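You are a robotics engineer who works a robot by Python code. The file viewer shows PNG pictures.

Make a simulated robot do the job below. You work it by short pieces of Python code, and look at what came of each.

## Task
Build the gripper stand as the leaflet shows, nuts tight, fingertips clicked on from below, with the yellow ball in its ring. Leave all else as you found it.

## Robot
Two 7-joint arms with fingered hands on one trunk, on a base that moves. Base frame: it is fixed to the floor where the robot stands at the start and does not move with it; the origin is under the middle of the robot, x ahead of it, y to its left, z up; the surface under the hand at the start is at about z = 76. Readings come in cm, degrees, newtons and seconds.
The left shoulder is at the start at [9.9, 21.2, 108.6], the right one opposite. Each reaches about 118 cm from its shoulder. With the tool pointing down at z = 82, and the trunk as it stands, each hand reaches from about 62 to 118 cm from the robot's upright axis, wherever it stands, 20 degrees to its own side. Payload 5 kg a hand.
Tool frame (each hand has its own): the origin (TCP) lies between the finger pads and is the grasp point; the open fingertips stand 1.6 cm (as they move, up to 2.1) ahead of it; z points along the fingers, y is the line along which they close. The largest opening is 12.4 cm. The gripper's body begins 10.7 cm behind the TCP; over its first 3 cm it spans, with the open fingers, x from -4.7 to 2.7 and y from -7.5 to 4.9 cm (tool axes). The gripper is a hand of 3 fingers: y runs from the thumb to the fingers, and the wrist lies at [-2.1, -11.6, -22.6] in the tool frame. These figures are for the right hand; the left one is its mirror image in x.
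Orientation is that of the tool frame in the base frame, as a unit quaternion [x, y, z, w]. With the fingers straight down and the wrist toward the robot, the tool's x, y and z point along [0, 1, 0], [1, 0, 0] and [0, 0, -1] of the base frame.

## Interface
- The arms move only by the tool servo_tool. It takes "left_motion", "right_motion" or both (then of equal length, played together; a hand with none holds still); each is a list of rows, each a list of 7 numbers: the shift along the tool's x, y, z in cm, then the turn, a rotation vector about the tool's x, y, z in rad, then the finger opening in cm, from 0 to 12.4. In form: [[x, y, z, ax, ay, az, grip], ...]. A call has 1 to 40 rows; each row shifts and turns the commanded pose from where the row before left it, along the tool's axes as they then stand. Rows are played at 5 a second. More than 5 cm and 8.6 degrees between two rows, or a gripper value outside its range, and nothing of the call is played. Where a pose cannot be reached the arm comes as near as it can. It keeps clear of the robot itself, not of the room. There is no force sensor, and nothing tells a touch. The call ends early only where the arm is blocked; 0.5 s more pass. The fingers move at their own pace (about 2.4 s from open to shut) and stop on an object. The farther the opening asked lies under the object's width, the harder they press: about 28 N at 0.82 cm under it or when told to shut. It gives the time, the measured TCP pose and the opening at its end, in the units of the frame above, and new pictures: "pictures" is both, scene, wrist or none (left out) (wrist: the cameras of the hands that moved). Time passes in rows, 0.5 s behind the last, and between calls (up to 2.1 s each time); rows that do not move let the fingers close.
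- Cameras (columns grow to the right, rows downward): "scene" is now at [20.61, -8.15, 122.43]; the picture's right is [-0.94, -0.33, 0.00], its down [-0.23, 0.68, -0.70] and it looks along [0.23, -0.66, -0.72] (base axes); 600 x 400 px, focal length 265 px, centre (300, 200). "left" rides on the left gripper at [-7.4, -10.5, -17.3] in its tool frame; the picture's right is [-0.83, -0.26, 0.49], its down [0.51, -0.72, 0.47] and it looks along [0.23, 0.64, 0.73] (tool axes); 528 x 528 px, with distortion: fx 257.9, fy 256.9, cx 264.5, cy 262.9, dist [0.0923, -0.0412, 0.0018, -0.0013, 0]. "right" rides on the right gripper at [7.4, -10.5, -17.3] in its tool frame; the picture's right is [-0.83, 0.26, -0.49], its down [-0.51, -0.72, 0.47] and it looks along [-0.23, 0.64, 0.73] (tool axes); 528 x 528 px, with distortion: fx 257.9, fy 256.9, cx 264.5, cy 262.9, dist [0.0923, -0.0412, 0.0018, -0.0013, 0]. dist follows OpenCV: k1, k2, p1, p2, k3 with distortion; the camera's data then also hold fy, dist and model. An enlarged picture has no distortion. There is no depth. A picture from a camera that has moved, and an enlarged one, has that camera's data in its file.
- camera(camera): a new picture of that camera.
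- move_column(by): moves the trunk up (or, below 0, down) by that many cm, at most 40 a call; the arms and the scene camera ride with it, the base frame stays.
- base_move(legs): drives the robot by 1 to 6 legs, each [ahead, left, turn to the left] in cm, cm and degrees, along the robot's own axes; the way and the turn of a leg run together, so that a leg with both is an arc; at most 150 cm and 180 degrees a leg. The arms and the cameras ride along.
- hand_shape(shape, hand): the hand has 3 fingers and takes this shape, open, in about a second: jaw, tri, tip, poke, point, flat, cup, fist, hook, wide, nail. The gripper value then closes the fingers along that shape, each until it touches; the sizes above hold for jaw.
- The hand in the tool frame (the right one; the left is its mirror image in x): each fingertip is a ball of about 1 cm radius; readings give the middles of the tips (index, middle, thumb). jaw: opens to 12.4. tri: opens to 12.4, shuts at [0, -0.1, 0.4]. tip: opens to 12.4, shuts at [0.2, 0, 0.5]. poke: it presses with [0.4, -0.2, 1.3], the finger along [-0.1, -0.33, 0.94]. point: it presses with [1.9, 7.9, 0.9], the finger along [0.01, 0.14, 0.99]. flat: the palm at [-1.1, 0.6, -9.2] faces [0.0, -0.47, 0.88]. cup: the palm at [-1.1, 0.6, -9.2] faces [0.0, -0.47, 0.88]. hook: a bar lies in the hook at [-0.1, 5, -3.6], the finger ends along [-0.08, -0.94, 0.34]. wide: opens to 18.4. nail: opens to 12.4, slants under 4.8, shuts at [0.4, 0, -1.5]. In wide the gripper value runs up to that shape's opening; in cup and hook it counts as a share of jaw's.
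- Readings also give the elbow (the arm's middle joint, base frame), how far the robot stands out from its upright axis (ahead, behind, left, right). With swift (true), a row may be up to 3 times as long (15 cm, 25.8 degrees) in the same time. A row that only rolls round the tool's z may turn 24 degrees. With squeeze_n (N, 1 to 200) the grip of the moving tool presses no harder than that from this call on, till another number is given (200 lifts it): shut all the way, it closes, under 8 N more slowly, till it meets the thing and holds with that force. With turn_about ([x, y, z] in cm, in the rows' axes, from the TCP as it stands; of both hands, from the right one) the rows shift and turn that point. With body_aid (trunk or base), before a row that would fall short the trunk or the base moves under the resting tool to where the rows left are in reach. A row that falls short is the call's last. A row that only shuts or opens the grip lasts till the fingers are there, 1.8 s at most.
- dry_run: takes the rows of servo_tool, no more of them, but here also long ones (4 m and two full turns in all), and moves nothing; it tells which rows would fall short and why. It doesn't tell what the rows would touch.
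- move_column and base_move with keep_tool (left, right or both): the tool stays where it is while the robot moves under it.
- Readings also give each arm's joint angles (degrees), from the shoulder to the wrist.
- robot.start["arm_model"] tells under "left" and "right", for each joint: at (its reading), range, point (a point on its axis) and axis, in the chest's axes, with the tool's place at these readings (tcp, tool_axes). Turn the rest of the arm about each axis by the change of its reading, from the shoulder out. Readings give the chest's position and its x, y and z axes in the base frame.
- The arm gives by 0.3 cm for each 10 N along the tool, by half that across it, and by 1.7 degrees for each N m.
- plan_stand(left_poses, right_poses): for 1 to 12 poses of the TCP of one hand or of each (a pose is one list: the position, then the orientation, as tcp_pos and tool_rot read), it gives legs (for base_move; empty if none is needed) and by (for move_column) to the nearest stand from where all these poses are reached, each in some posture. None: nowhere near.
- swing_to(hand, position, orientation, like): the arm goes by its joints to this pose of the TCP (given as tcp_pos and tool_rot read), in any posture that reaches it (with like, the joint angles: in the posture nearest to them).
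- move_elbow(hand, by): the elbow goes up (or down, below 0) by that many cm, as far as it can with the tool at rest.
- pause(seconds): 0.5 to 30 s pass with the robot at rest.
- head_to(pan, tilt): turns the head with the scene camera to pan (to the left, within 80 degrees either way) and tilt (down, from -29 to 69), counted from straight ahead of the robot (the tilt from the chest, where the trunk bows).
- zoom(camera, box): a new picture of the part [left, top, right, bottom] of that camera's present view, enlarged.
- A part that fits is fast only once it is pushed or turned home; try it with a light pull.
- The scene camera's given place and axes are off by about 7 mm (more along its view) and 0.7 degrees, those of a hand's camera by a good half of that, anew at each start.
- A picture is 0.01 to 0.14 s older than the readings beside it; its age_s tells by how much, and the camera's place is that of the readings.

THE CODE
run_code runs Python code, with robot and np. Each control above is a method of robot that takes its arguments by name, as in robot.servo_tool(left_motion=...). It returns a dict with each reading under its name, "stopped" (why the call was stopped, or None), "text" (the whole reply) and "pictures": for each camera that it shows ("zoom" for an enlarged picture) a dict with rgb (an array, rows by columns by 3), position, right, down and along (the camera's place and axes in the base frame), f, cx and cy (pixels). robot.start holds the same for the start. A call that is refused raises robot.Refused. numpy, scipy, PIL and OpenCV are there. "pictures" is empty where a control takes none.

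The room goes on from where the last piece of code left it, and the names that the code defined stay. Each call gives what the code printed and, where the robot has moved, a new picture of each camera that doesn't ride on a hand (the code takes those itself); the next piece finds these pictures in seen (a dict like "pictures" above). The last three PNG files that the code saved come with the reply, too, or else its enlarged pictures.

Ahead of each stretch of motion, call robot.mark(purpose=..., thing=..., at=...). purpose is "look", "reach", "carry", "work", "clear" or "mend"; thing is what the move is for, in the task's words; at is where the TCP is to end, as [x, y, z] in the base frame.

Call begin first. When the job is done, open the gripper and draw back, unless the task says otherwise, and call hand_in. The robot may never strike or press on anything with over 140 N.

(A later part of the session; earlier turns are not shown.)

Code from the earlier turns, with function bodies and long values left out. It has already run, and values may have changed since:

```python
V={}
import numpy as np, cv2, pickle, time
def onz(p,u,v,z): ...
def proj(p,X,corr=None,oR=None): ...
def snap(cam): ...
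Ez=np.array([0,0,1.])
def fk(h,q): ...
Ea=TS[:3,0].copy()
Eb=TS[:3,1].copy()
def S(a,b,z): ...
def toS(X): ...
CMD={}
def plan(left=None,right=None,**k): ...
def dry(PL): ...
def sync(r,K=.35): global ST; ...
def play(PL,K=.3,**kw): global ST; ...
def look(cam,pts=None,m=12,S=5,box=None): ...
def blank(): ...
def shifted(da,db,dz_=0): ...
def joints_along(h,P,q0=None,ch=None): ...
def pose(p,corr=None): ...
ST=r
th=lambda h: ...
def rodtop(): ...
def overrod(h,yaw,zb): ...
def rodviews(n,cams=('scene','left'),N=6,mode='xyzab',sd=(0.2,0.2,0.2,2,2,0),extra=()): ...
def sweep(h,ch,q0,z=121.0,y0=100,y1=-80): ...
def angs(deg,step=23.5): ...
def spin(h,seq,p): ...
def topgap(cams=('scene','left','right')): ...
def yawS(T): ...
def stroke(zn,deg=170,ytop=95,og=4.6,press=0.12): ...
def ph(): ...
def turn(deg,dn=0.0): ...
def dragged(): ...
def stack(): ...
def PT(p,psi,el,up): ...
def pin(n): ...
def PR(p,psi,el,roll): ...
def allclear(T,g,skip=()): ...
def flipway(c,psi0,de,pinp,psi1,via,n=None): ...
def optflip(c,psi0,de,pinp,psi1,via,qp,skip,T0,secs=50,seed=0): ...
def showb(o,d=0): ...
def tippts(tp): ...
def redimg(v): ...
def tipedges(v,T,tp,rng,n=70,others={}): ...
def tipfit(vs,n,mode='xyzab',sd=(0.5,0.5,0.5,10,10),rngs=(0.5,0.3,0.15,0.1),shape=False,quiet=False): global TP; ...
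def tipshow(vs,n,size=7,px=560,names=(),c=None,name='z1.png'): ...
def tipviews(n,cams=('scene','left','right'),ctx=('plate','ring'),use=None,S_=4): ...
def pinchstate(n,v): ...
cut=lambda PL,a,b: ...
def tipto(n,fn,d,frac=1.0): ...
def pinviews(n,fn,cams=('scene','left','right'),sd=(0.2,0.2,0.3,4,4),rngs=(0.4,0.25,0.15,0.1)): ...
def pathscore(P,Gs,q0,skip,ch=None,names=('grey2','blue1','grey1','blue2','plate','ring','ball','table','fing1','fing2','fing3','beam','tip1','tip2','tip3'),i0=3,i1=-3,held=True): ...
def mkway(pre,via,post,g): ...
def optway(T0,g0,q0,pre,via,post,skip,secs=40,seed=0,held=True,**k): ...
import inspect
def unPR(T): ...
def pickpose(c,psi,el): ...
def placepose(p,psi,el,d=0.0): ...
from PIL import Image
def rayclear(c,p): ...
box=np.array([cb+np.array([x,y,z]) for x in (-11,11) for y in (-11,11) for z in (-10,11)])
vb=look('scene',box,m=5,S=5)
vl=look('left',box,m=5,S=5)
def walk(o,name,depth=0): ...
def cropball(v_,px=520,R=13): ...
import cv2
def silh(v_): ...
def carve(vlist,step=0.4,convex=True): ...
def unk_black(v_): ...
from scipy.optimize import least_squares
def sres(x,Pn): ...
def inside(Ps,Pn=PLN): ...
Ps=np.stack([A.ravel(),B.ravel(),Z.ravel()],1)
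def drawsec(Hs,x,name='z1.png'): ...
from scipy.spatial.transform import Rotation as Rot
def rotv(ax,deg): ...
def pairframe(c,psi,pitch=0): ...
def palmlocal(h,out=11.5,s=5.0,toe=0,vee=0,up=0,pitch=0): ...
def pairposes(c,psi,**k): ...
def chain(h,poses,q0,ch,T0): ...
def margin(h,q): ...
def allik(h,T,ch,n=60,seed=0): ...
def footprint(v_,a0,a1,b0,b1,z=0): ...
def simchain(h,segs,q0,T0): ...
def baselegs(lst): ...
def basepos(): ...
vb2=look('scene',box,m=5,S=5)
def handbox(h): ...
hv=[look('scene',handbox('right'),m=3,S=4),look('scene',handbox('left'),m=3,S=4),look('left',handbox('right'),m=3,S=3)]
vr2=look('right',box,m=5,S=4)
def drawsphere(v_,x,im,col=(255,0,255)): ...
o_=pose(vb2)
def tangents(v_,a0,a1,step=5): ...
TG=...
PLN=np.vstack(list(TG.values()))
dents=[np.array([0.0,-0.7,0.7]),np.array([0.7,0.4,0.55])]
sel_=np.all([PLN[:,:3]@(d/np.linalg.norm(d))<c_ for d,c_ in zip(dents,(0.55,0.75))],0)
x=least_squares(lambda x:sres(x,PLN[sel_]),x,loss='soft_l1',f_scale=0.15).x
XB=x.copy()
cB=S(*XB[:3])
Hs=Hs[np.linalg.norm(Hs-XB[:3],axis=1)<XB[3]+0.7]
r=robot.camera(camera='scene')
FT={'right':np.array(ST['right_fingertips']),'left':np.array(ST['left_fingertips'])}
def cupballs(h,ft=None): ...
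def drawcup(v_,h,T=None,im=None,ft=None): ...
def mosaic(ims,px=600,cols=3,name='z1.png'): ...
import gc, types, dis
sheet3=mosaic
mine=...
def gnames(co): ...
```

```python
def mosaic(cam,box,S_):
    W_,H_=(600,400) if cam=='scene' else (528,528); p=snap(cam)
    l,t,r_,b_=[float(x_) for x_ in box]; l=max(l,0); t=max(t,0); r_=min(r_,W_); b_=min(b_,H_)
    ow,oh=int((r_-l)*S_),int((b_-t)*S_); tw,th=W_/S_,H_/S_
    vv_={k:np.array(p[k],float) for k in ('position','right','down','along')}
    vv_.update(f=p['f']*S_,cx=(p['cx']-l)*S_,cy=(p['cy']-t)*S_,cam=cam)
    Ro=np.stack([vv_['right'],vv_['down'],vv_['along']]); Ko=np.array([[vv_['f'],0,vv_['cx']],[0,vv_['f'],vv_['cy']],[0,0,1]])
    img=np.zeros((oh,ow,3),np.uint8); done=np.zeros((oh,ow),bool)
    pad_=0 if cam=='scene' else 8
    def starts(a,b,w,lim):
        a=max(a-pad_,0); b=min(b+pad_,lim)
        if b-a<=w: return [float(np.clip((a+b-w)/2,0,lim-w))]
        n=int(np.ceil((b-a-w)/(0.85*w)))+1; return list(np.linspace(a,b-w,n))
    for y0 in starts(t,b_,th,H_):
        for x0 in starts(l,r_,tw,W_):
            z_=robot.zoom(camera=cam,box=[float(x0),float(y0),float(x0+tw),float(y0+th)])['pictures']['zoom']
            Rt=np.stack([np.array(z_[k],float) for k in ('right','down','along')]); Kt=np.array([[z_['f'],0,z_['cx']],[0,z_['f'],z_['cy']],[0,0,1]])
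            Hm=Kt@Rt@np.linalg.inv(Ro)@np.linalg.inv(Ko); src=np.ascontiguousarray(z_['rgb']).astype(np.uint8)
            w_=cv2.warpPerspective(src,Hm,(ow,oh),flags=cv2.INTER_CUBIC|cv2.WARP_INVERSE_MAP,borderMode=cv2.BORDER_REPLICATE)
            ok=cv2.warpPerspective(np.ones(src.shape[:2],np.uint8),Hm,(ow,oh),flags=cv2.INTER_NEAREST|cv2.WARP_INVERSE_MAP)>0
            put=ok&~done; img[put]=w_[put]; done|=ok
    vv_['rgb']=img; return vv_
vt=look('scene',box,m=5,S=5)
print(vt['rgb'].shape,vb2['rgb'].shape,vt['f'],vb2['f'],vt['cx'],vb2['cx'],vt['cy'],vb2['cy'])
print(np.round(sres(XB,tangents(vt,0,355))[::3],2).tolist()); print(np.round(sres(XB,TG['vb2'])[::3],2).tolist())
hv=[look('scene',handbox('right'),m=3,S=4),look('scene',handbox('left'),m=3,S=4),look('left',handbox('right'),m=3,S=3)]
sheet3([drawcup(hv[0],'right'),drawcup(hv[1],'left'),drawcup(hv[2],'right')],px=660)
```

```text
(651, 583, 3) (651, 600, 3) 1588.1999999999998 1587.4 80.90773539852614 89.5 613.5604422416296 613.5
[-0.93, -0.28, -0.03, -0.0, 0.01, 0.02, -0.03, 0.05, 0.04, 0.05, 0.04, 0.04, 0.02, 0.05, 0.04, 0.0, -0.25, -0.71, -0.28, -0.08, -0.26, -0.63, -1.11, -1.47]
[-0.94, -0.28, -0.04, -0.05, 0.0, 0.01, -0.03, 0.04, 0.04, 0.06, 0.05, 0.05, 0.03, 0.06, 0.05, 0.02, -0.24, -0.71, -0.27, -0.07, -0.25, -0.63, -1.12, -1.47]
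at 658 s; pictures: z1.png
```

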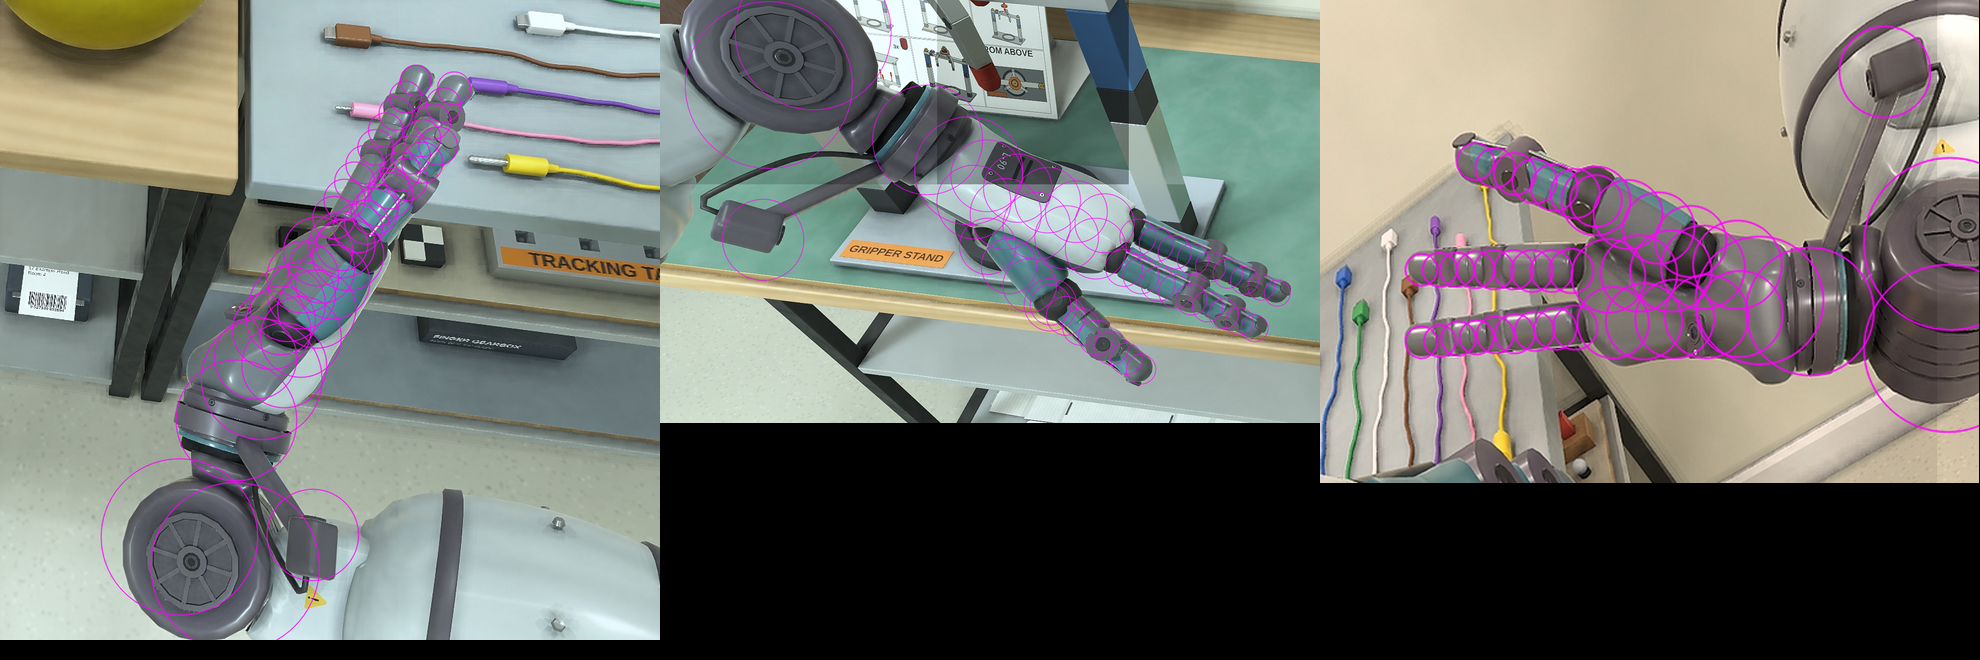

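```python
rr=sres(XB,PLN); az=np.degrees(np.arctan2(PLN[:,1],PLN[:,0])); el=np.degrees(np.arcsin(PLN[:,2]))
i_=np.where((az<-40)&(az>-140)&(np.abs(el)<22))[0]; i_=i_[np.argsort(az[i_])]
print([(int(az[i]),int(el[i]),round(float(rr[i]),1)) for i in i_])
def gripl(h,gap=0.0,fc=7.3,toe=4,vee=10,pitch=12,R=None):
    """tool pose in the ball frame; fingers touch fc along them; gap<0 presses"""
    m=1 if h=='right' else -1; R0=XB[3] if R is None else R
    f=np.array([0.06*m,0.828,0.557]); f/=np.linalg.norm(f); n=np.array([0,-0.558,0.83]); n-=f*(n@f); n/=np.linalg.norm(n); u=np.cross(f,n)
    F=np.array([-0.15*m,3.75,-8.6])+f*fc
    # ball-frame axes
    Rb=rotv([1,0,0],m*vee)@rotv([0,0,1],m*toe)
    nb=Rb@np.array([0,m*1.,0]); fb=rotv(nb,m*pitch)@(Rb@np.array([1.,0,0]))
    if fb[2]>0: fb=rotv(nb,-m*pitch)@(Rb@np.array([1.,0,0]))
    ub=np.cross(fb,nb)
    T=np.eye(4); T[:3,:3]=np.stack([fb,nb,ub],1)@np.stack([f,n,u],1).T
    dist=np.sqrt((R0+1.1)**2-1.7**2)+gap
    T[:3,3]=-nb*dist-T[:3,:3]@F; return T
def cupw(h,T,ft=None):
    B_=cupballs(h,ft); return B_[:,:3]@T[:3,:3].T+T[:3,3],B_[:,3]
GP={'right':dict(vee=15,toe=5,pitch=12),'left':dict(vee=5,toe=5,pitch=12)}
def gpose(h,c,psi=0,gap=0.0): return pairframe(c,psi)@gripl(h,gap=gap,**GP[h])
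for h in ('right','left'):
    T=gpose(h,cB); X,rad=cupw(h,T); d=np.linalg.norm(X-cB,axis=1)-rad-XB[3]
    print(h,unPR(T)); print('  gaps idx',d[:9].round(1),'mid',d[9:18].round(1),'thumb',d[18:29].round(1),'palm',d[29:39].round(1))
    XS=np.array([toS(x_) for x_ in X]); print('  lowest',(XS[:,2]-rad).min().round(1),XS[np.argmin(XS[:,2]-rad)].round(1),'finger low',(XS[:18,2]-rad[:18]).min().round(1),'wrist',XS[-2].round(1))
    X,rad=cupw(h,gpose(h,S(0,0,XB[2]+3),gap=1.5)); XS=np.array([toS(x_) for x_ in X])
    dpost=np.hypot(np.maximum(np.abs(XS[:,0])-2,0),np.maximum(np.abs(np.abs(XS[:,1])-19)-2,0))-rad; print('  post clearance when opened 1.5',dpost.min().round(1),dpost.argmin())
blank()
```

```text
[(-139, 9, 0.0), (-139, 21, -0.3), (-138, 12, -0.1), (-137, -3, 0.1), (-137, 12, -0.0), (-136, 12, 0.0), (-135, 15, -0.1), (-134, 15, -0.1), (-133, 18, -0.1), (-133, 15, -0.0), (-132, -1, 0.1), (-131, 19, -0.2), (-130, 21, -0.2), (-129, 18, -0.1), (-127, 0, 0.1), (-126, 20, -0.2), (-123, -19, -0.1), (-123, 1, 0.1), (-121, 9, 0.0), (-119, -16, -0.0), (-118, 4, 0.0), (-115, -13, -0.0), (-114, 8, -0.1), (-113, 6, -0.1), (-111, -9, -0.0), (-108, 8, -0.2), (-107, 8, -0.2), (-107, -6, -0.1), (-103, -3, -0.2), (-103, 10, -0.5), (-100, 7, -0.4), (-100, 0, -0.3), (-98, 12, -0.7), (-96, 3, -0.4), (-93, 14, -1.0), (-93, 7, -0.5), (-93, 7, -0.7), (-89, 10, -0.9), (-88, 15, -1.2), (-86, 6, -0.6), (-85, 13, -1.2), (-83, 17, -1.5), (-82, 17, -1.4), (-79, 6, -0.6), (-78, 20, -1.5), (-78, 19, -1.4), (-73, 21, -1.2), (-72, 6, -0.5), (-66, 6, -0.3), (-60, 6, -0.2), (-54, 6, -0.1), (-49, 6, -0.1), (-44, 6, -0.0)]
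right [  -1.1  -60.9   85.1   62.3    4.7 -160. ]
  gaps idx [1.8 1.3 0.8 0.5 0.3 0.2 0.3 0.5 0.8] mid [1.9 1.4 1.  0.7 0.5 0.6 0.7 1.1 1.5] thumb [ 2.1  1.5  1.   0.5  0.2 -0.  -0.1  5.5  4.2  2.9  1.7] palm [2.5 3.6 4.9 6.2 7.7 2.6 3.7 5.  6.4 7.8]
  lowest 77.9 [  8.5 -68.8  78.9] finger low 77.9 wrist [-22.6 -74.9  82.8]
  post clearance when opened 1.5 2.4 3
left [ -1.1 -55.2  85.6 -62.3  -4.1 -15.5]
  gaps idx [1.8 1.3 0.8 0.4 0.2 0.1 0.1 0.3 0.6] mid [1.9 1.3 0.8 0.4 0.2 0.1 0.2 0.5 0.9] thumb [ 2.1  1.5  1.   0.5  0.2 -0.  -0.1  5.5  4.2  2.9  1.7] palm [2.5 3.6 4.9 6.2 7.7 2.6 3.7 5.  6.4 7.8]
  lowest 79.9 [  8.4 -46.9  81. ] finger low 79.9 wrist [-21.3 -40.6  90.6]
  post clearance when opened 1.5 2.5 3
at 658 s; pictures: none, as the robot has not moved
```

```python
from scipy.optimize import minimize
def tune(h,vee,toe,pitch,tg=0.15):
    T0_=gripl(h,vee=vee,toe=toe,pitch=pitch); m=1 if h=='right' else -1
    nb=rotv([1,0,0],m*vee)@rotv([0,0,1],m*toe)@np.array([0,m*1.,0])
    def gaps(t):
        T=T0_.copy(); T[:3,3]+=t; X,rad=cupw(h,T); d=np.linalg.norm(X,axis=1)-rad-XB[3]; return np.array([d[:9].min(),d[9:18].min(),d[18:25].min()-tg])
    t=least_squares(lambda t:np.r_[gaps(t),0.02*t],np.zeros(3)).x; T=T0_.copy(); T[:3,3]+=t
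    X,rad=cupw(h,T); d=np.linalg.norm(X,axis=1)-rad-XB[3]; cs=[X[s_][d[s_].argmin()] for s_ in (slice(0,9),slice(9,18),slice(18,25))]
    print(h,'shift',t.round(2),'contacts az/el',[(round(np.degrees(np.arctan2(c_[1],c_[0]))),round(np.degrees(np.arcsin(c_[2]/np.linalg.norm(c_))))) for c_ in cs],'at',d[:9].argmin(),d[9:18].argmin())
    return T,nb
GL={};NB={}
for h,vee in (('right',10),('left',9)): GL[h],NB[h]=tune(h,vee,10,12)
def gpose(h,c,psi=0,gap=0.0):
    T=GL[h].copy(); T[:3,3]-=gap*np.array([0,1. if h=='right' else -1.,0]); return pairframe(c,psi)@T
PS=-10
def pf(da): return cB+pairframe(cB,PS)[:3,:3]@np.array([da,0,0])
for h in ('right','left'):
    X,rad=cupw(h,gpose(h,cB,PS)); XS=np.array([toS(x_) for x_ in X]); print(h,'lowest',(XS[:,2]-rad).min().round(1),XS[np.argmin(XS[:,2]-rad)].round(1))
    X,rad=cupw(h,gpose(h,S(0,0,XB[2]+3),0,1.8)); XS=np.array([toS(x_) for x_ in X])
    dpost=np.hypot(np.maximum(np.abs(XS[:,0])-2,0),np.maximum(np.abs(np.abs(XS[:,1])-19)-2,0))-rad; print('  post clearance when opened',dpost.min().round(1),dpost.argmin())
    ch=shifted(0,0); z3=np.zeros(3)
    rt=S(-17,XB[1],XB[2]+5.0)
    rep=simchain(h,[(ch,z3,[gpose(h,pf(-17)+5*Ez,PS,5)]),(ch,z3,[gpose(h,pf(-6)+1*Ez,PS,3),gpose(h,cB,PS,2.5),gpose(h,cB,PS,-0.8)]),(ch,z3,[gpose(h,cB+5*Ez,PS),gpose(h,rt,0)]),(ch,z3,[gpose(h,rt+17*Ea,0)])],ST[h+'_joint angles'],CMD[h])
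    for x_ in rep: print('   ',x_)
blank()
```

```text
right shift [0.28 0.31 0.97] contacts az/el [(-82, 5), (-88, -12), (-91, 34)] at 5 4
left shift [-0.85  0.03  0.33] contacts az/el [(82, 2), (81, -17), (99, 33)] at 6 6
right lowest 79.9 [  7.9 -69.4  80.9]
  post clearance when opened 2.0 2
    ([55, 52, -90, 121, -51, -54, -152], 20, 54, np.float64(0.0), [-53, -114, 108])
    ([62, 39, -87, 95, -49, -41, -144], 20, 40, np.float64(0.0), [-44, -106, 105])
    ([56, 55, -92, 122, -57, -44, -148], 22, 41, np.float64(0.0), [-54, -116, 109])
    ([65, 47, -88, 103, -52, -31, -142], 23, 31, np.float64(0.0), [-46, -112, 110])
left lowest 79.6 [ 10.3 -48.5  80.6]
  post clearance when opened 1.9 2
    ([21, 52, -38, 112, 138, 0, 7], 20, 0, np.float64(0.0), [-67, 0, 102])
    ([42, 36, -51, 88, 137, -3, 8], 26, 0, np.float64(0.0), [-53, -11, 97])
    ([25, 50, -56, 122, 130, 28, 10], 22, 1, np.float64(0.0), [-66, -2, 101])
    ([43, 43, -59, 104, 143, 20, 8], 21, 20, np.float64(0.0), [-54, -6, 100])
at 658 s; pictures: none, as the robot has not moved
```

```python
for h,vee,toe in (('right',17,9),('left',8,7)): GL[h],NB[h]=tune(h,vee,toe,12)
for h in ('right','left'):
    X,rad=cupw(h,gpose(h,cB,PS)); XS=np.array([toS(x_) for x_ in X]); print(h,'lowest',(XS[:,2]-rad).min().round(1),XS[np.argmin(XS[:,2]-rad)].round(1))
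TLp=gpose('left',pf(-18)+5*Ez,PS,5)
o=joints_along('left',[TLp]*4,q0=[55,52,-90,121,129,54,28])[-1]; qL=o[0]; print(qL.round(),o[1],o[2])
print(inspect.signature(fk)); qa=np.array(ST['left_joint angles'])
f0=fk('left',qa,shifted(0,0)); print(type(f0),[np.shape(x_) for x_ in f0] if isinstance(f0,tuple) else np.shape(f0))
blank()
```

```text
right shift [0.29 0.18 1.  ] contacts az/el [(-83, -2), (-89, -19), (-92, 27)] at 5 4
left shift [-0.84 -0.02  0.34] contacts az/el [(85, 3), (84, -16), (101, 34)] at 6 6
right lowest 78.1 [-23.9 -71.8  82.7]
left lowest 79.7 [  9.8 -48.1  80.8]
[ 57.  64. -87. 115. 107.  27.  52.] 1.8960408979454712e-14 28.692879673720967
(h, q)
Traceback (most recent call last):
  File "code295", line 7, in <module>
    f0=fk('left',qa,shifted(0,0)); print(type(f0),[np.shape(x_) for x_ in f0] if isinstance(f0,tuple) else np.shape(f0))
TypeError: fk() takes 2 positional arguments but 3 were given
at 658 s; pictures: none, as the robot has not moved
```

```python
GL['right'],NB['right']=tune('right',17,9,15)
f0=fk('left',qa); print([np.shape(x_) for x_ in f0] if isinstance(f0,tuple) else np.shape(f0), [np.shape(x_) for x_ in shifted(0,0)])
def fkw(h,q):
    f0=fk(h,q); cp,cR_=[np.array(x_) for x_ in shifted(0,0)]
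    Tl=f0[0] if np.shape(f0[0])==(4,4) else None
    if Tl is None:
        Tl=np.eye(4); Tl[:3,3]=[x_ for x_ in f0 if np.shape(x_)==(3,)][0]; Tl[:3,:3]=[x_ for x_ in f0 if np.shape(x_)==(3,3)][0]
    best=None
    C=np.eye(4); C[:3,3]=cp; C[:3,:3]=np.array(ST['chest axes']).T
    return C@Tl
print(np.abs(fkw('left',qa)-CMD['left']).max())
Xr,rr_=cupw('right',CMD['right'])
for t in np.linspace(0,1,9):
    T=fkw('left',qa+(qL-qa)*t); X,rad=cupw('left',T); XS=np.array([toS(x_) for x_ in X])
    print(round(t,2),unPR(T)[:3],'front a %.1f low %.1f ball %.1f right hand %.1f'%((XS[:,0]+rad).max(),(XS[:,2]-rad).min(),(np.linalg.norm(X-cB,axis=1)-rad-XB[3]).min(),(np.linalg.norm(X[:,None]-Xr[None],axis=2)-rad[:,None]-rr_[None]).min()))
blank()
```

```text
right shift [0.33 0.19 0.98] contacts az/el [(-82, -2), (-89, -19), (-90, 28)] at 5 4
[(3,), (3, 3), (7, 3), (7, 3)] [(3,), (3, 3)]
0.1939530226391284
code249:6: RuntimeWarning: invalid value encountered in arcsin
  z=T[:3,2]; psi=np.degrees(np.arctan2(z@Eb,z@Ea)); el=np.degrees(np.arcsin(z[2]))
0.0 [-28.6 -28.8 100.2] front a -20.9 low 101.7 ball 26.9 right hand 27.8
0.12 [-27.4 -33.4  98.2] front a -20.1 low 101.1 ball 22.0 right hand 25.3
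0.25 [-26.1 -37.6  96.7] front a -16.0 low 100.2 ball 17.8 right hand 24.7
0.38 [-24.6 -41.2  95.5] front a -12.3 low 98.9 ball 14.2 right hand 24.5
0.5 [-23.1 -44.1  94.6] front a -9.4 low 97.0 ball 11.3 right hand 24.7
0.62 [-21.5 -46.   93.7] front a -7.2 low 94.5 ball 9.1 right hand 26.1
0.75 [-20.1 -46.9  92.8] front a -6.0 low 91.5 ball 8.0 right hand 28.2
0.88 [-18.9 -46.9  91.8] front a -5.6 low 88.2 ball 8.2 right hand 29.1
1.0 [-18.1 -45.9  90.7] front a -6.0 low 84.7 ball 9.7 right hand 29.7
at 658 s; pictures: none, as the robot has not moved
```

```python
robot.mark(purpose='reach',thing='yellow ball',at=[round(float(x_),1) for x_ in gpose('left',cB,PS)[:3,3]])
r=robot.swing_to(hand='left',position=[float(x_) for x_ in TLp[:3,3]],orientation=[float(x_) for x_ in Rot.from_matrix(TLp[:3,:3]).as_quat()],like=[float(x_) for x_ in qL])
sync(r,1.0); print(r['stopped'],r['clock'],unPR(CMD['left']),unPR(TLp),r['left_joint angles'],r['chest position'],r['left_fingertips'],r['right_fingertips'])
FT={'right':np.array(r['right_fingertips']),'left':np.array(r['left_fingertips'])}
def cupclear(PL,c=None,lab=''):
    c=cB if c is None else c
    for h,(P,G) in PL.items():
        o=joints_along(h,P); Q=np.array([x_[0] for x_ in o]); db=[];dl=[];dp=[]
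        for T in P:
            X,rad=cupw(h,T); XS=(X-S(0,0,0))@np.stack([Ea,Eb,Ez],1)
            db.append((np.linalg.norm(X-c,axis=1)-rad-XB[3]).min()); on=XS[:,0]+rad>-16; dl.append((XS[on,2]-rad[on]).min() if on.any() else 99)
            dp.append((np.hypot(np.maximum(np.abs(XS[:,0])-2,0),np.maximum(np.abs(np.abs(XS[:,1])-19)-2,0))-rad).min())
        print(h,len(P),'rows; ball %.1f@%d low %.1f post %.1f margin %.0f |J6| %.0f'%(min(db),np.argmin(db),min(dl),min(dp),min(margin(h,q) for q in Q),np.abs(Q[:,5]).min()),Q[-1].round())
PLg=plan(right=[(gpose('right',pf(-13)+4*Ez,PS,4.5),3.0,None),(gpose('right',pf(-5)+1*Ez,PS,3),2.5,None),(gpose('right',cB,PS,2.0),1.5,None)],
         left=[(gpose('left',pf(-13)+4*Ez,PS,4.5),0.75,None),(gpose('left',pf(-5)+1*Ez,PS,3),2.5,None),(gpose('left',cB,PS,2.0),1.5,None)])
cupclear(PLg); dry(PLg); blank()
```

```text
None 661.3 [-18.2 -46.   90.6 -74.4  -1.3 -16.5] [-18.1 -45.9  90.7 -74.3  -1.3 -16.5] [54.6, 63.8, -84.1, 115.5, 107.2, 25.5, 51.0] [-42.13, -24.23, 133.5] [[-2.6, 12.23, -3.52], [1.3, 13.48, -2.92], [-6.66, 4.96, -4.13]] [[2.48, 12.21, -3.35], [-1.44, 13.52, -3.06], [6.75, 4.97, -4.33]]
left 16 rows; ball 1.7@15 low 79.7 post 15.2 margin 29 |J6| 16 [ 61.  45. -81.  89.  98.  16.  64.]
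right 16 rows; ball 1.9@14 low 78.4 post 46.7 margin 26 |J6| 39 [  61.   42.  -87.   95.  -54.  -39. -133.]
16 rows; every row is in reach
at 661 s; pictures: scene
```

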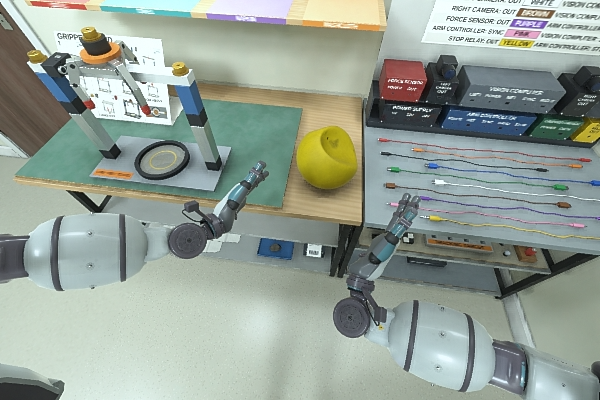

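```python
for h,vee,toe,pit in (('right',17,9,15),('left',8,7,12)): GL[h],NB[h]=tune(h,vee,toe,pit)
def tri(pairs):
    A_=np.zeros((3,3)); b_=np.zeros(3)
    for v_,u in pairs:
        C_=pose(v_)[0]; d=onz(v_,u[0],u[1],C_[2]-50)-C_; d/=np.linalg.norm(d); M=np.eye(3)-np.outer(d,d); A_+=M; b_+=M@C_
    return np.linalg.solve(A_,b_)
def blob(v_,hlo,hhi,smin=90,vmin=60):
    hsv=cv2.cvtColor(np.ascontiguousarray(v_['rgb']).astype(np.uint8),cv2.COLOR_RGB2HSV); m=((hsv[...,0]>=hlo)&(hsv[...,0]<=hhi)&(hsv[...,1]>smin)&(hsv[...,2]>vmin)).astype(np.uint8)
    m=cv2.morphologyEx(m,cv2.MORPH_OPEN,np.ones((13,13),np.uint8)); n,l,st,ce=cv2.connectedComponentsWithStats(m); return [(ce[i].round(1),st[i,4]) for i in range(1,n)]
vp=look('scene',np.array([S(a_,b_,76) for a_ in (-18,22) for b_ in (-66,-92)]),m=3)
print(blob(vb,55,80),blob(vp,55,80))
b1=max(blob(vb,55,80,110,100),key=lambda x_:x_[0][0])[0]; b2=blob(vp,55,80,110,100)[0][0]
print(toS(tri([(vb,b1),(vp,b2)])))
im=np.ascontiguousarray(vp['rgb']).copy(); X,rad=cupw('right',gpose('right',cB,PS,2.0))
for x_,r_ in zip(X,rad):
    if x_[2]-r_<81:
        u=proj(vp,np.array([[x_[0],x_[1],76.5]]))[0]; cv2.circle(im,(int(u[0]),int(u[1])),int(r_*17),(255,0,255),1); cv2.putText(im,'%.1f'%(x_[2]-r_),(int(u[0])-12,int(u[1])),0,0.35,(255,255,0),1)
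sheet3([im],px=900)
```

```text
right shift [0.33 0.19 0.98] contacts az/el [(-82, -2), (-89, -19), (-90, 28)] at 5 4
left shift [-2.   -0.27  0.63] contacts az/el [(84, 4), (89, -15), (108, 34)] at 7 6
[(array([808.2, 455.5]), np.int32(2297))] [(array([313.6, 178.2]), np.int32(1615))]
[  9.27 -82.61  77.22]
at 661 s; pictures: z1.png
```

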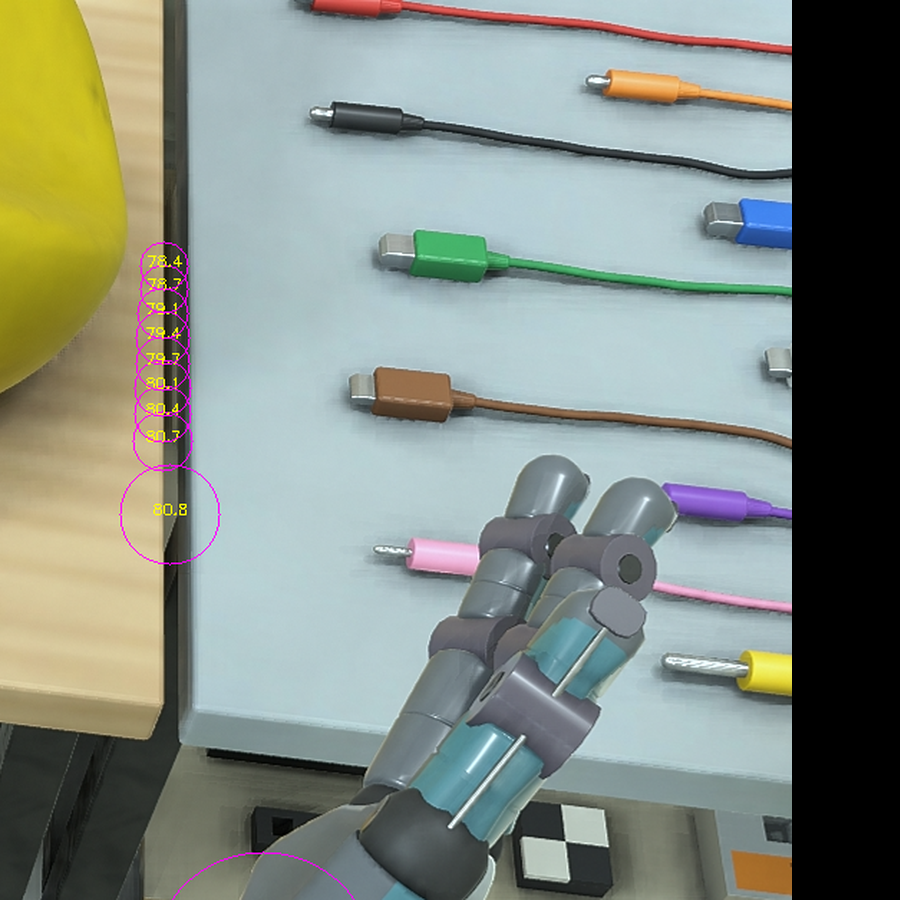

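```python
GL['left'],NB['left']=tune('left',8,7,12,tg=-0.05)
PLg=plan(right=[(gpose('right',pf(-13)+4*Ez,PS,4.5),3.0,None),(gpose('right',pf(-5)+1*Ez,PS,3),2.5,None),(gpose('right',cB,PS,1.5),1.5,None)],
         left=[(gpose('left',pf(-13)+4*Ez,PS,4.5),0.75,None),(gpose('left',pf(-5)+1*Ez,PS,3),2.5,None),(gpose('left',cB,PS,1.5),1.5,None)])
cupclear(PLg)
r=play(PLg,K=0.3)
print(r['left_fingertips'],r['right_fingertips'],r['chest position'])
def measT(h,r=None):
    r=ST if r is None else r; T=np.eye(4); T[:3,3]=r[h+'_tcp_pos']; T[:3,:3]=Rot.from_quat(r[h+'_tool_rot']).as_matrix(); return T
def ballviews(c,cams=('scene','left','right'),R=15):
    bx=np.array([c+np.array([x_,y_,z_]) for x_ in (-R,R) for y_ in (-R,R) for z_ in (-9,9)])
    return [look(cm,bx,m=3,S=2) for cm in cams]
def showball(vs_,x,model=True,px=660,name='z1.png'):
    ims=[]
    for v_ in vs_:
        im=np.ascontiguousarray(v_['rgb']).copy(); drawsphere(v_,x,im,(0,0,255))
        if model and v_['cam']=='scene':
            for h in ('left','right'):
                T=measT(h); ft=np.array(ST[h+'_fingertips'])@T[:3,:3].T+T[:3,3]
                for u in proj(v_,ft): cv2.circle(im,(int(u[0]),int(u[1])),3,(255,0,255),-1)
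        ims.append(im)
    sheet3(ims,px=px,name=name)
bv=ballviews(cB); showball(bv,XB)
```

```text
left shift [-1.26 -0.3   0.6 ] contacts az/el [(86, 4), (92, -13), (103, 34)] at 6 5
left 16 rows; ball 1.2@15 low 80.0 post 16.1 margin 29 |J6| 17 [ 61.  45. -81.  91. 102.  17.  60.]
right 16 rows; ball 1.4@15 low 78.4 post 46.2 margin 26 |J6| 39 [  61.   41.  -87.   95.  -53.  -39. -133.]
left t 665.0 at [ -1.35 -52.53  85.72] off [ 0.09  0.17 -0.27] [-0.02  0.2  -0.09] w 5.8 q [61, 44, -81, 90, 100, 16, 62] elb [-47.  -5. 107.]
right t 665.0 at [ -1.31 -61.85  86.12] off [-0.06 -0.13  0.  ] [ 0.14 -0.1   0.14] w 5.87 q [61, 41, -86, 94, -54, -38, -133] elb [ -46. -108.  106.]
[[-2.6, 12.23, -3.52], [1.3, 13.48, -2.92], [-6.66, 4.96, -4.13]] [[2.48, 12.21, -3.35], [-1.34, 13.65, -3.0], [6.75, 4.97, -4.33]] [-42.21, -24.28, 133.6]
at 665 s; pictures: scene, z1.png
```

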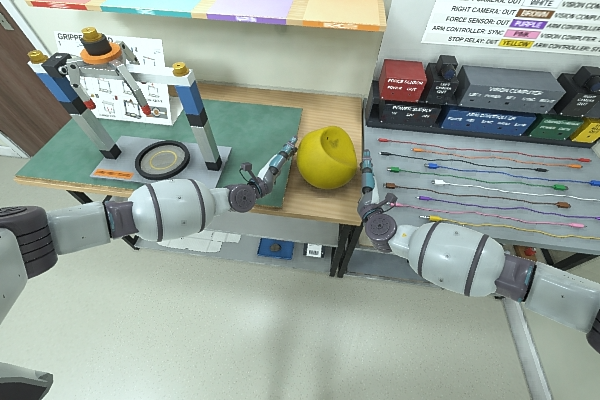

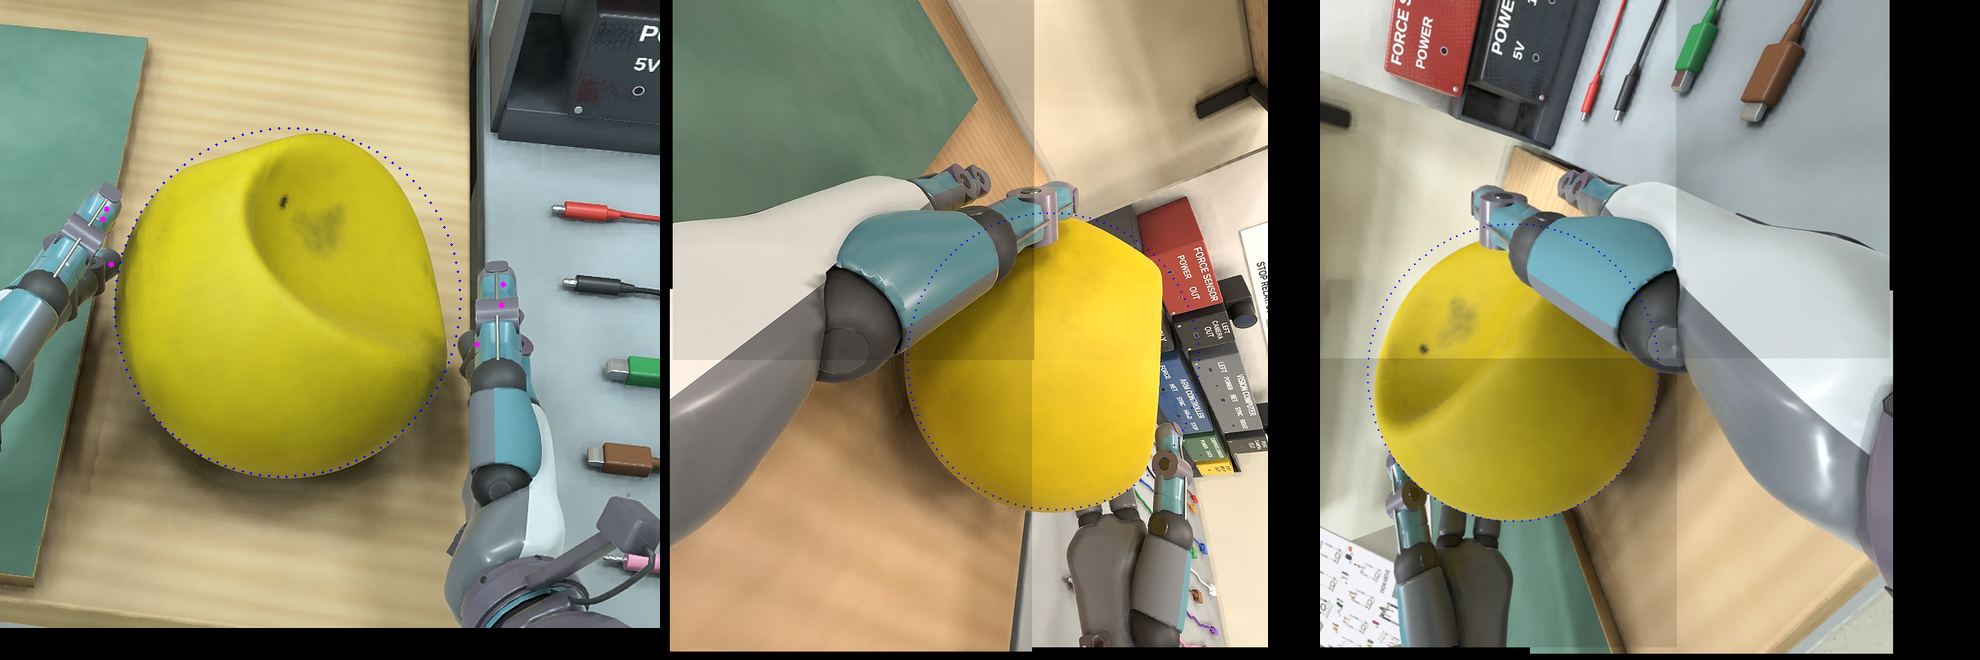

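```python
def pressinfo(c=None):
    out={}
    for h in ('left','right'):
        T=measT(h); D=np.linalg.inv(CMD[h])@T; Fl=np.array([0,9.5,-4.8,1]); dw=(T@Fl-CMD[h]@Fl)[:3]
        print(h,'lag at the fingers',np.round([dw@Ea,dw@Eb,dw[2]],2),'turn',np.degrees(Rot.from_matrix(D[:3,:3]).as_rotvec()).round(1),'finger give',(np.array(ST[h+'_fingertips'])-FT[h]).round(2).tolist())
PL=plan(right=[(gpose('right',cB,PS,0.0),0.5,None),(gpose('right',cB,PS,-0.9),0.25,None)],left=[(gpose('left',cB,PS,0.0),0.5,None),(gpose('left',cB,PS,-0.7),0.195,None)])
r=play(PL,K=0.0); pressinfo()
bv=ballviews(cB); showball(bv,XB)
```

```text
left t 667.3 at [ -1.89 -54.69  86.05] off [-0.06  0.19  0.06] [-0.03  0.15  0.09] w 5.8 q [61, 43, -82, 91, 107, 18, 54] elb [-46.  -6. 107.]
right t 667.3 at [ -0.79 -59.43  86.  ] off [ 0.05 -0.07 -0.12] [-0.05 -0.13  0.13] w 6.0 q [61, 39, -86, 94, -52, -39, -135] elb [ -45. -106.  105.]
left lag at the fingers [0.03 0.15 0.16] turn [-0.1 -0.  -0.2] finger give [[0.0, 0.0, 0.0], [0.0, 0.0, 0.0], [0.0, 0.0, 0.0]]
right lag at the fingers [ 0.09 -0.3  -0.04] turn [ 0.1 -0.  -0.1] finger give [[0.0, 0.0, 0.0], [0.1, 0.13, 0.06], [0.0, 0.0, 0.0]]
at 667 s; pictures: scene, z1.png
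```

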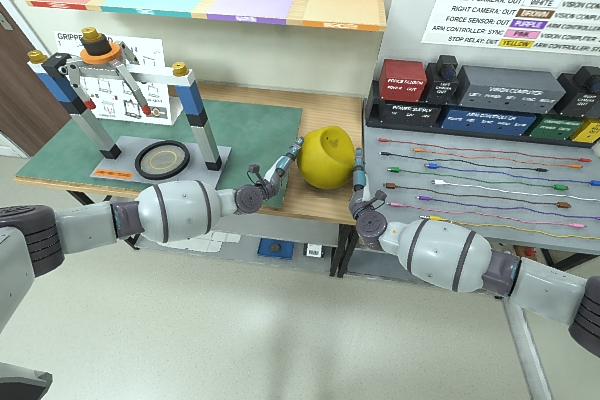

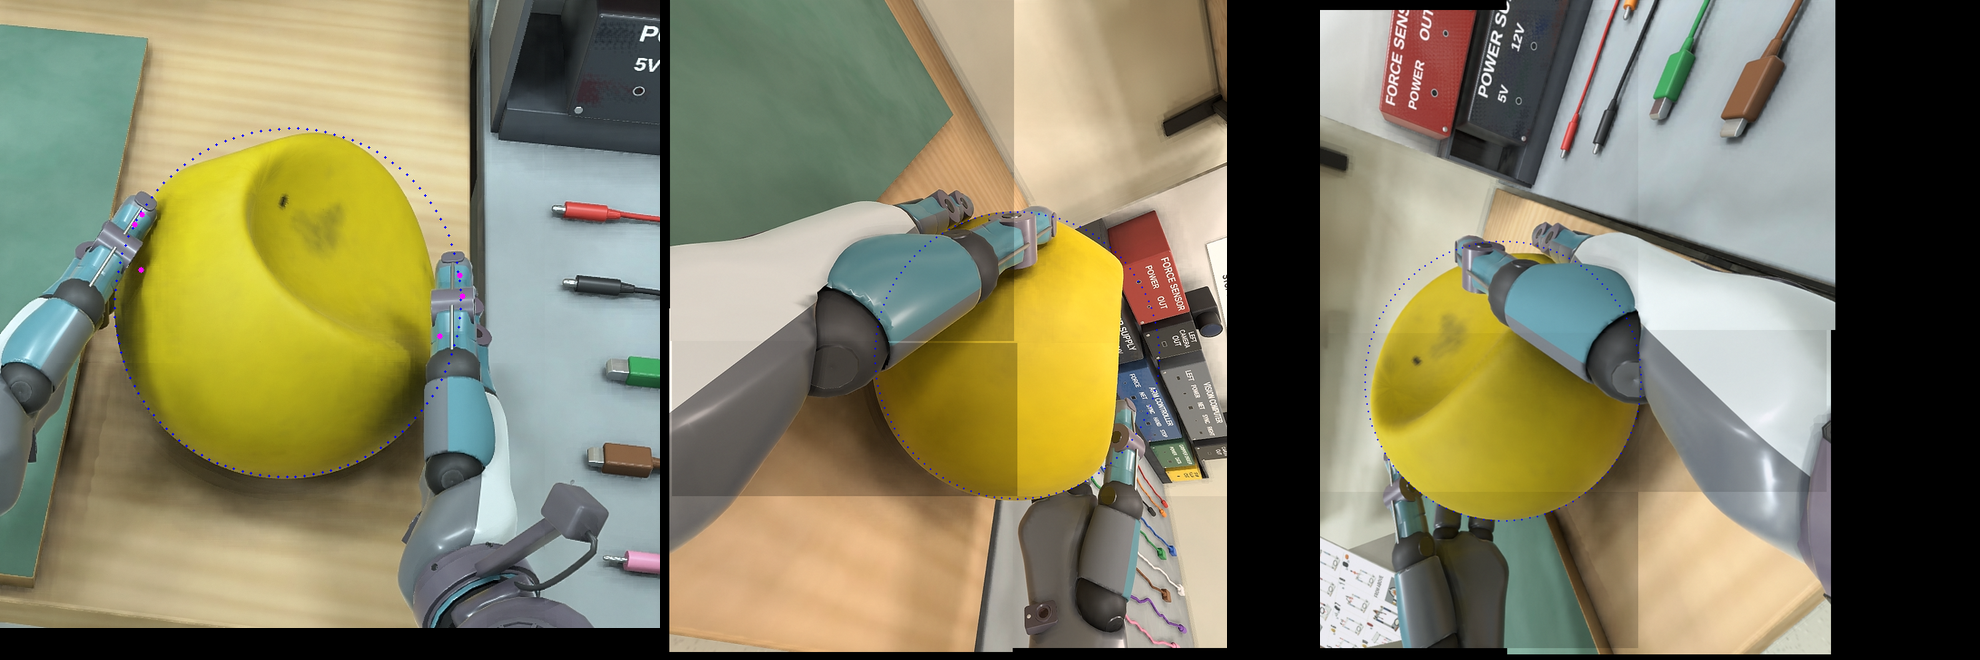

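```python
def ballfit(vs_,x0,ranges=None,quiet=False):
    """centre of the ball from the unhidden round outline in the given views (radius known)"""
    out=[]
    for v_ in vs_:
        hsv=cv2.cvtColor(np.ascontiguousarray(v_['rgb']).astype(np.uint8),cv2.COLOR_RGB2HSV)
        m=silh(v_); cn=max(cv2.findContours(m,cv2.RETR_EXTERNAL,cv2.CHAIN_APPROX_NONE)[0],key=len)[:,0,:].astype(float)[::4]
        C_=pose(v_)[0]; D=[]
        for u in cn:
            d=onz(v_,u[0],u[1],C_[2]-50)-C_
            if d@np.array(v_['along'])<0: d=-d
            D.append(d/np.linalg.norm(d))
        out.append((C_,np.array(D)))
    def res(c): return np.concatenate([np.linalg.norm(np.cross(c-C_,D),axis=1)-XB[3] for C_,D in out])
    c=np.array(x0,float)
    for lim in (0.8,0.5,0.3,0.2,0.15,0.12):
        k=np.abs(res(c))<lim
        c=least_squares(lambda c_:np.r_[res(c_)[k],0.3*(c_-x0)],c,loss='cauchy',f_scale=0.06).x
    if not quiet: print('ball centre',toS(c).round(2),'points',int(k.sum()),'rms %.3f'%res(c)[k].std())
    return c
c1=ballfit(bv,cB)
GAPS={'right':-1.4,'left':-1.2}
PL=plan(right=[(gpose('right',cB,PS,GAPS['right']),0.15,None)],left=[(gpose('left',cB,PS,GAPS['left']),0.15,None)])
r=play(PL,K=0.0); pressinfo()
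bv=ballviews(cB); c1=ballfit(bv,cB); showball(bv,XB)
```

```text
ball centre [  4.24 -58.04  84.56] points 283 rms 0.052
left t 668.8 at [ -1.96 -55.13  86.01] off [-0.05  0.24  0.02] [ 0.12 -0.12  0.25] w 5.65 q [61, 43, -82, 91, 109, 18, 52] elb [-46.  -6. 106.]
right t 668.8 at [ -0.62 -58.97  86.07] off [ 0.13 -0.1  -0.05] [ 0.02 -0.11 -0.14] w 6.0 q [61, 38, -86, 93, -52, -40, -135] elb [ -45. -106.  105.]
left lag at the fingers [0.04 0.23 0.17] turn [-0.3  0.   0.1] finger give [[0.04, -0.02, -0.07], [0.0, 0.0, 0.0], [-0.07, -0.09, -0.18]]
right lag at the fingers [ 0.13 -0.34  0.02] turn [-0.1  0.1 -0.1] finger give [[0.0, 0.0, 0.0], [0.16, 0.03, 0.06], [0.0, 0.0, 0.0]]
ball centre [  4.03 -58.12  84.62] points 285 rms 0.061
at 669 s; pictures: scene, z1.png
```

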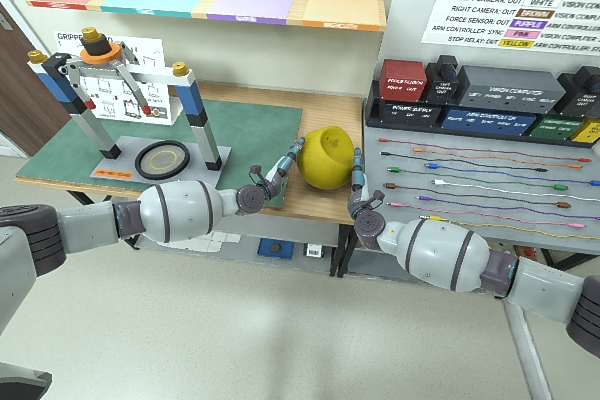

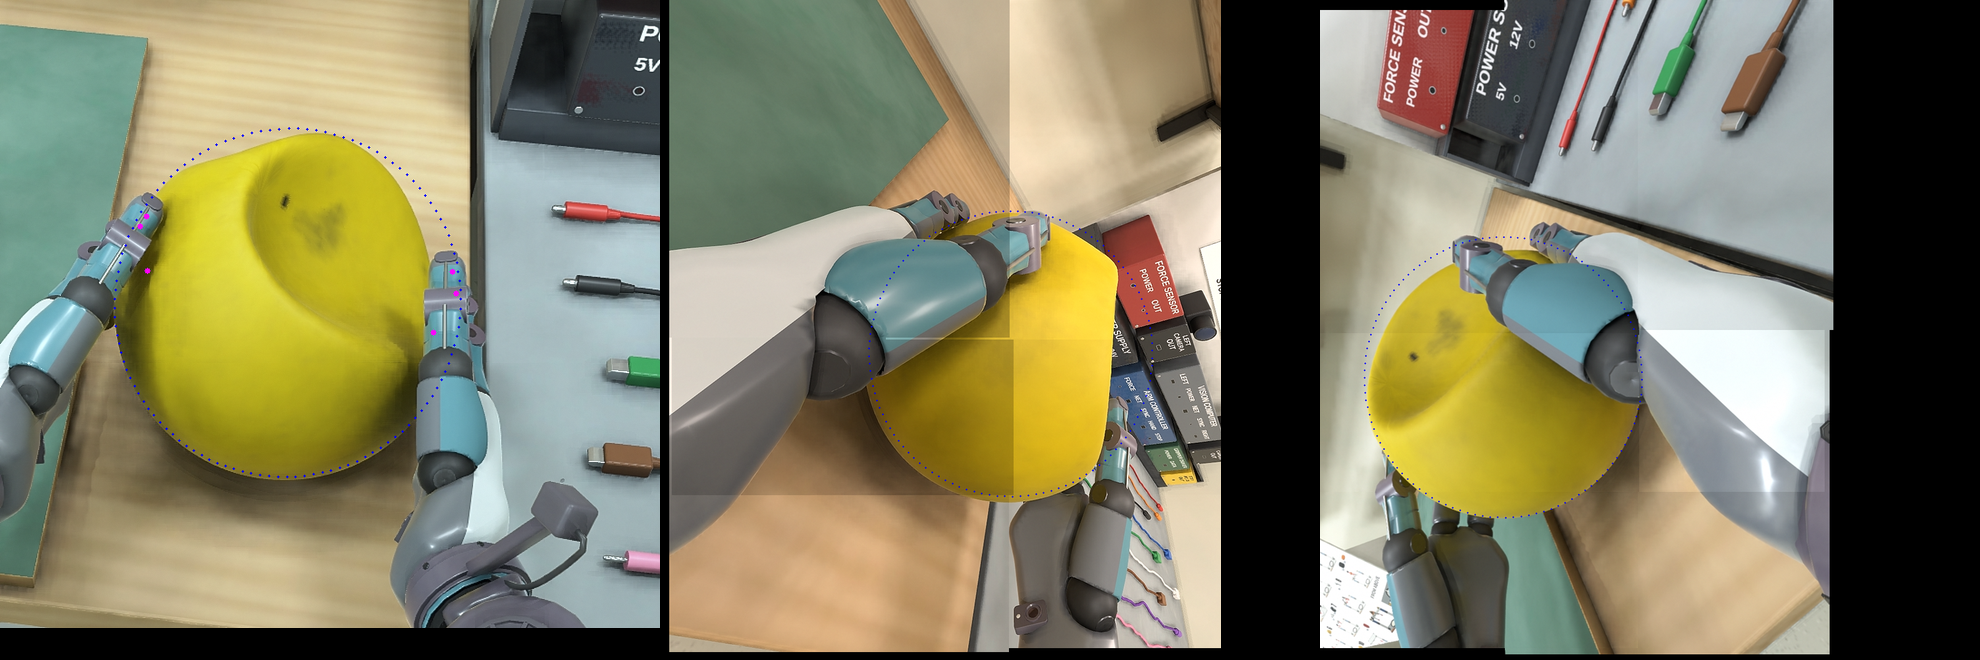

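```python
GAPS={'right':-2.1,'left':-1.7}
PL=plan(right=[(gpose('right',cB,PS,GAPS['right']),0.175,None)],left=[(gpose('left',cB,PS,GAPS['left']),0.125,None)])
r=play(PL,K=0.0); pressinfo()
bv=ballviews(cB); c1=ballfit(bv,cB); showball(bv,np.r_[toS(c1),XB[3]])
```

```text
left t 670.5 at [ -1.83 -55.43  86.16] off [0.17 0.43 0.17] [ 0.17 -0.29  0.65] w 6.0 q [62, 43, -82, 92, 111, 19, 50] elb [-45.  -7. 106.]
right t 670.5 at [ -0.6  -58.43  85.94] off [ 0.02 -0.25 -0.18] [-0.31  0.2  -0.31] w 5.73 q [62, 38, -87, 93, -51, -40, -136] elb [ -44. -105.  104.]
left lag at the fingers [0.21 0.48 0.35] turn [-0.7 -0.1  0.3] finger give [[0.04, -0.07, 0.03], [-0.01, 0.11, -0.11], [-0.23, -0.09, -0.09]]
right lag at the fingers [-0.02 -0.53 -0.09] turn [-0.4 -0.2 -0. ] finger give [[0.0, -0.02, -0.15], [0.07, -0.02, 0.19], [0.0, 0.0, 0.0]]
ball centre [  4.13 -58.21  84.65] points 309 rms 0.056
at 670 s; pictures: scene, z1.png
```

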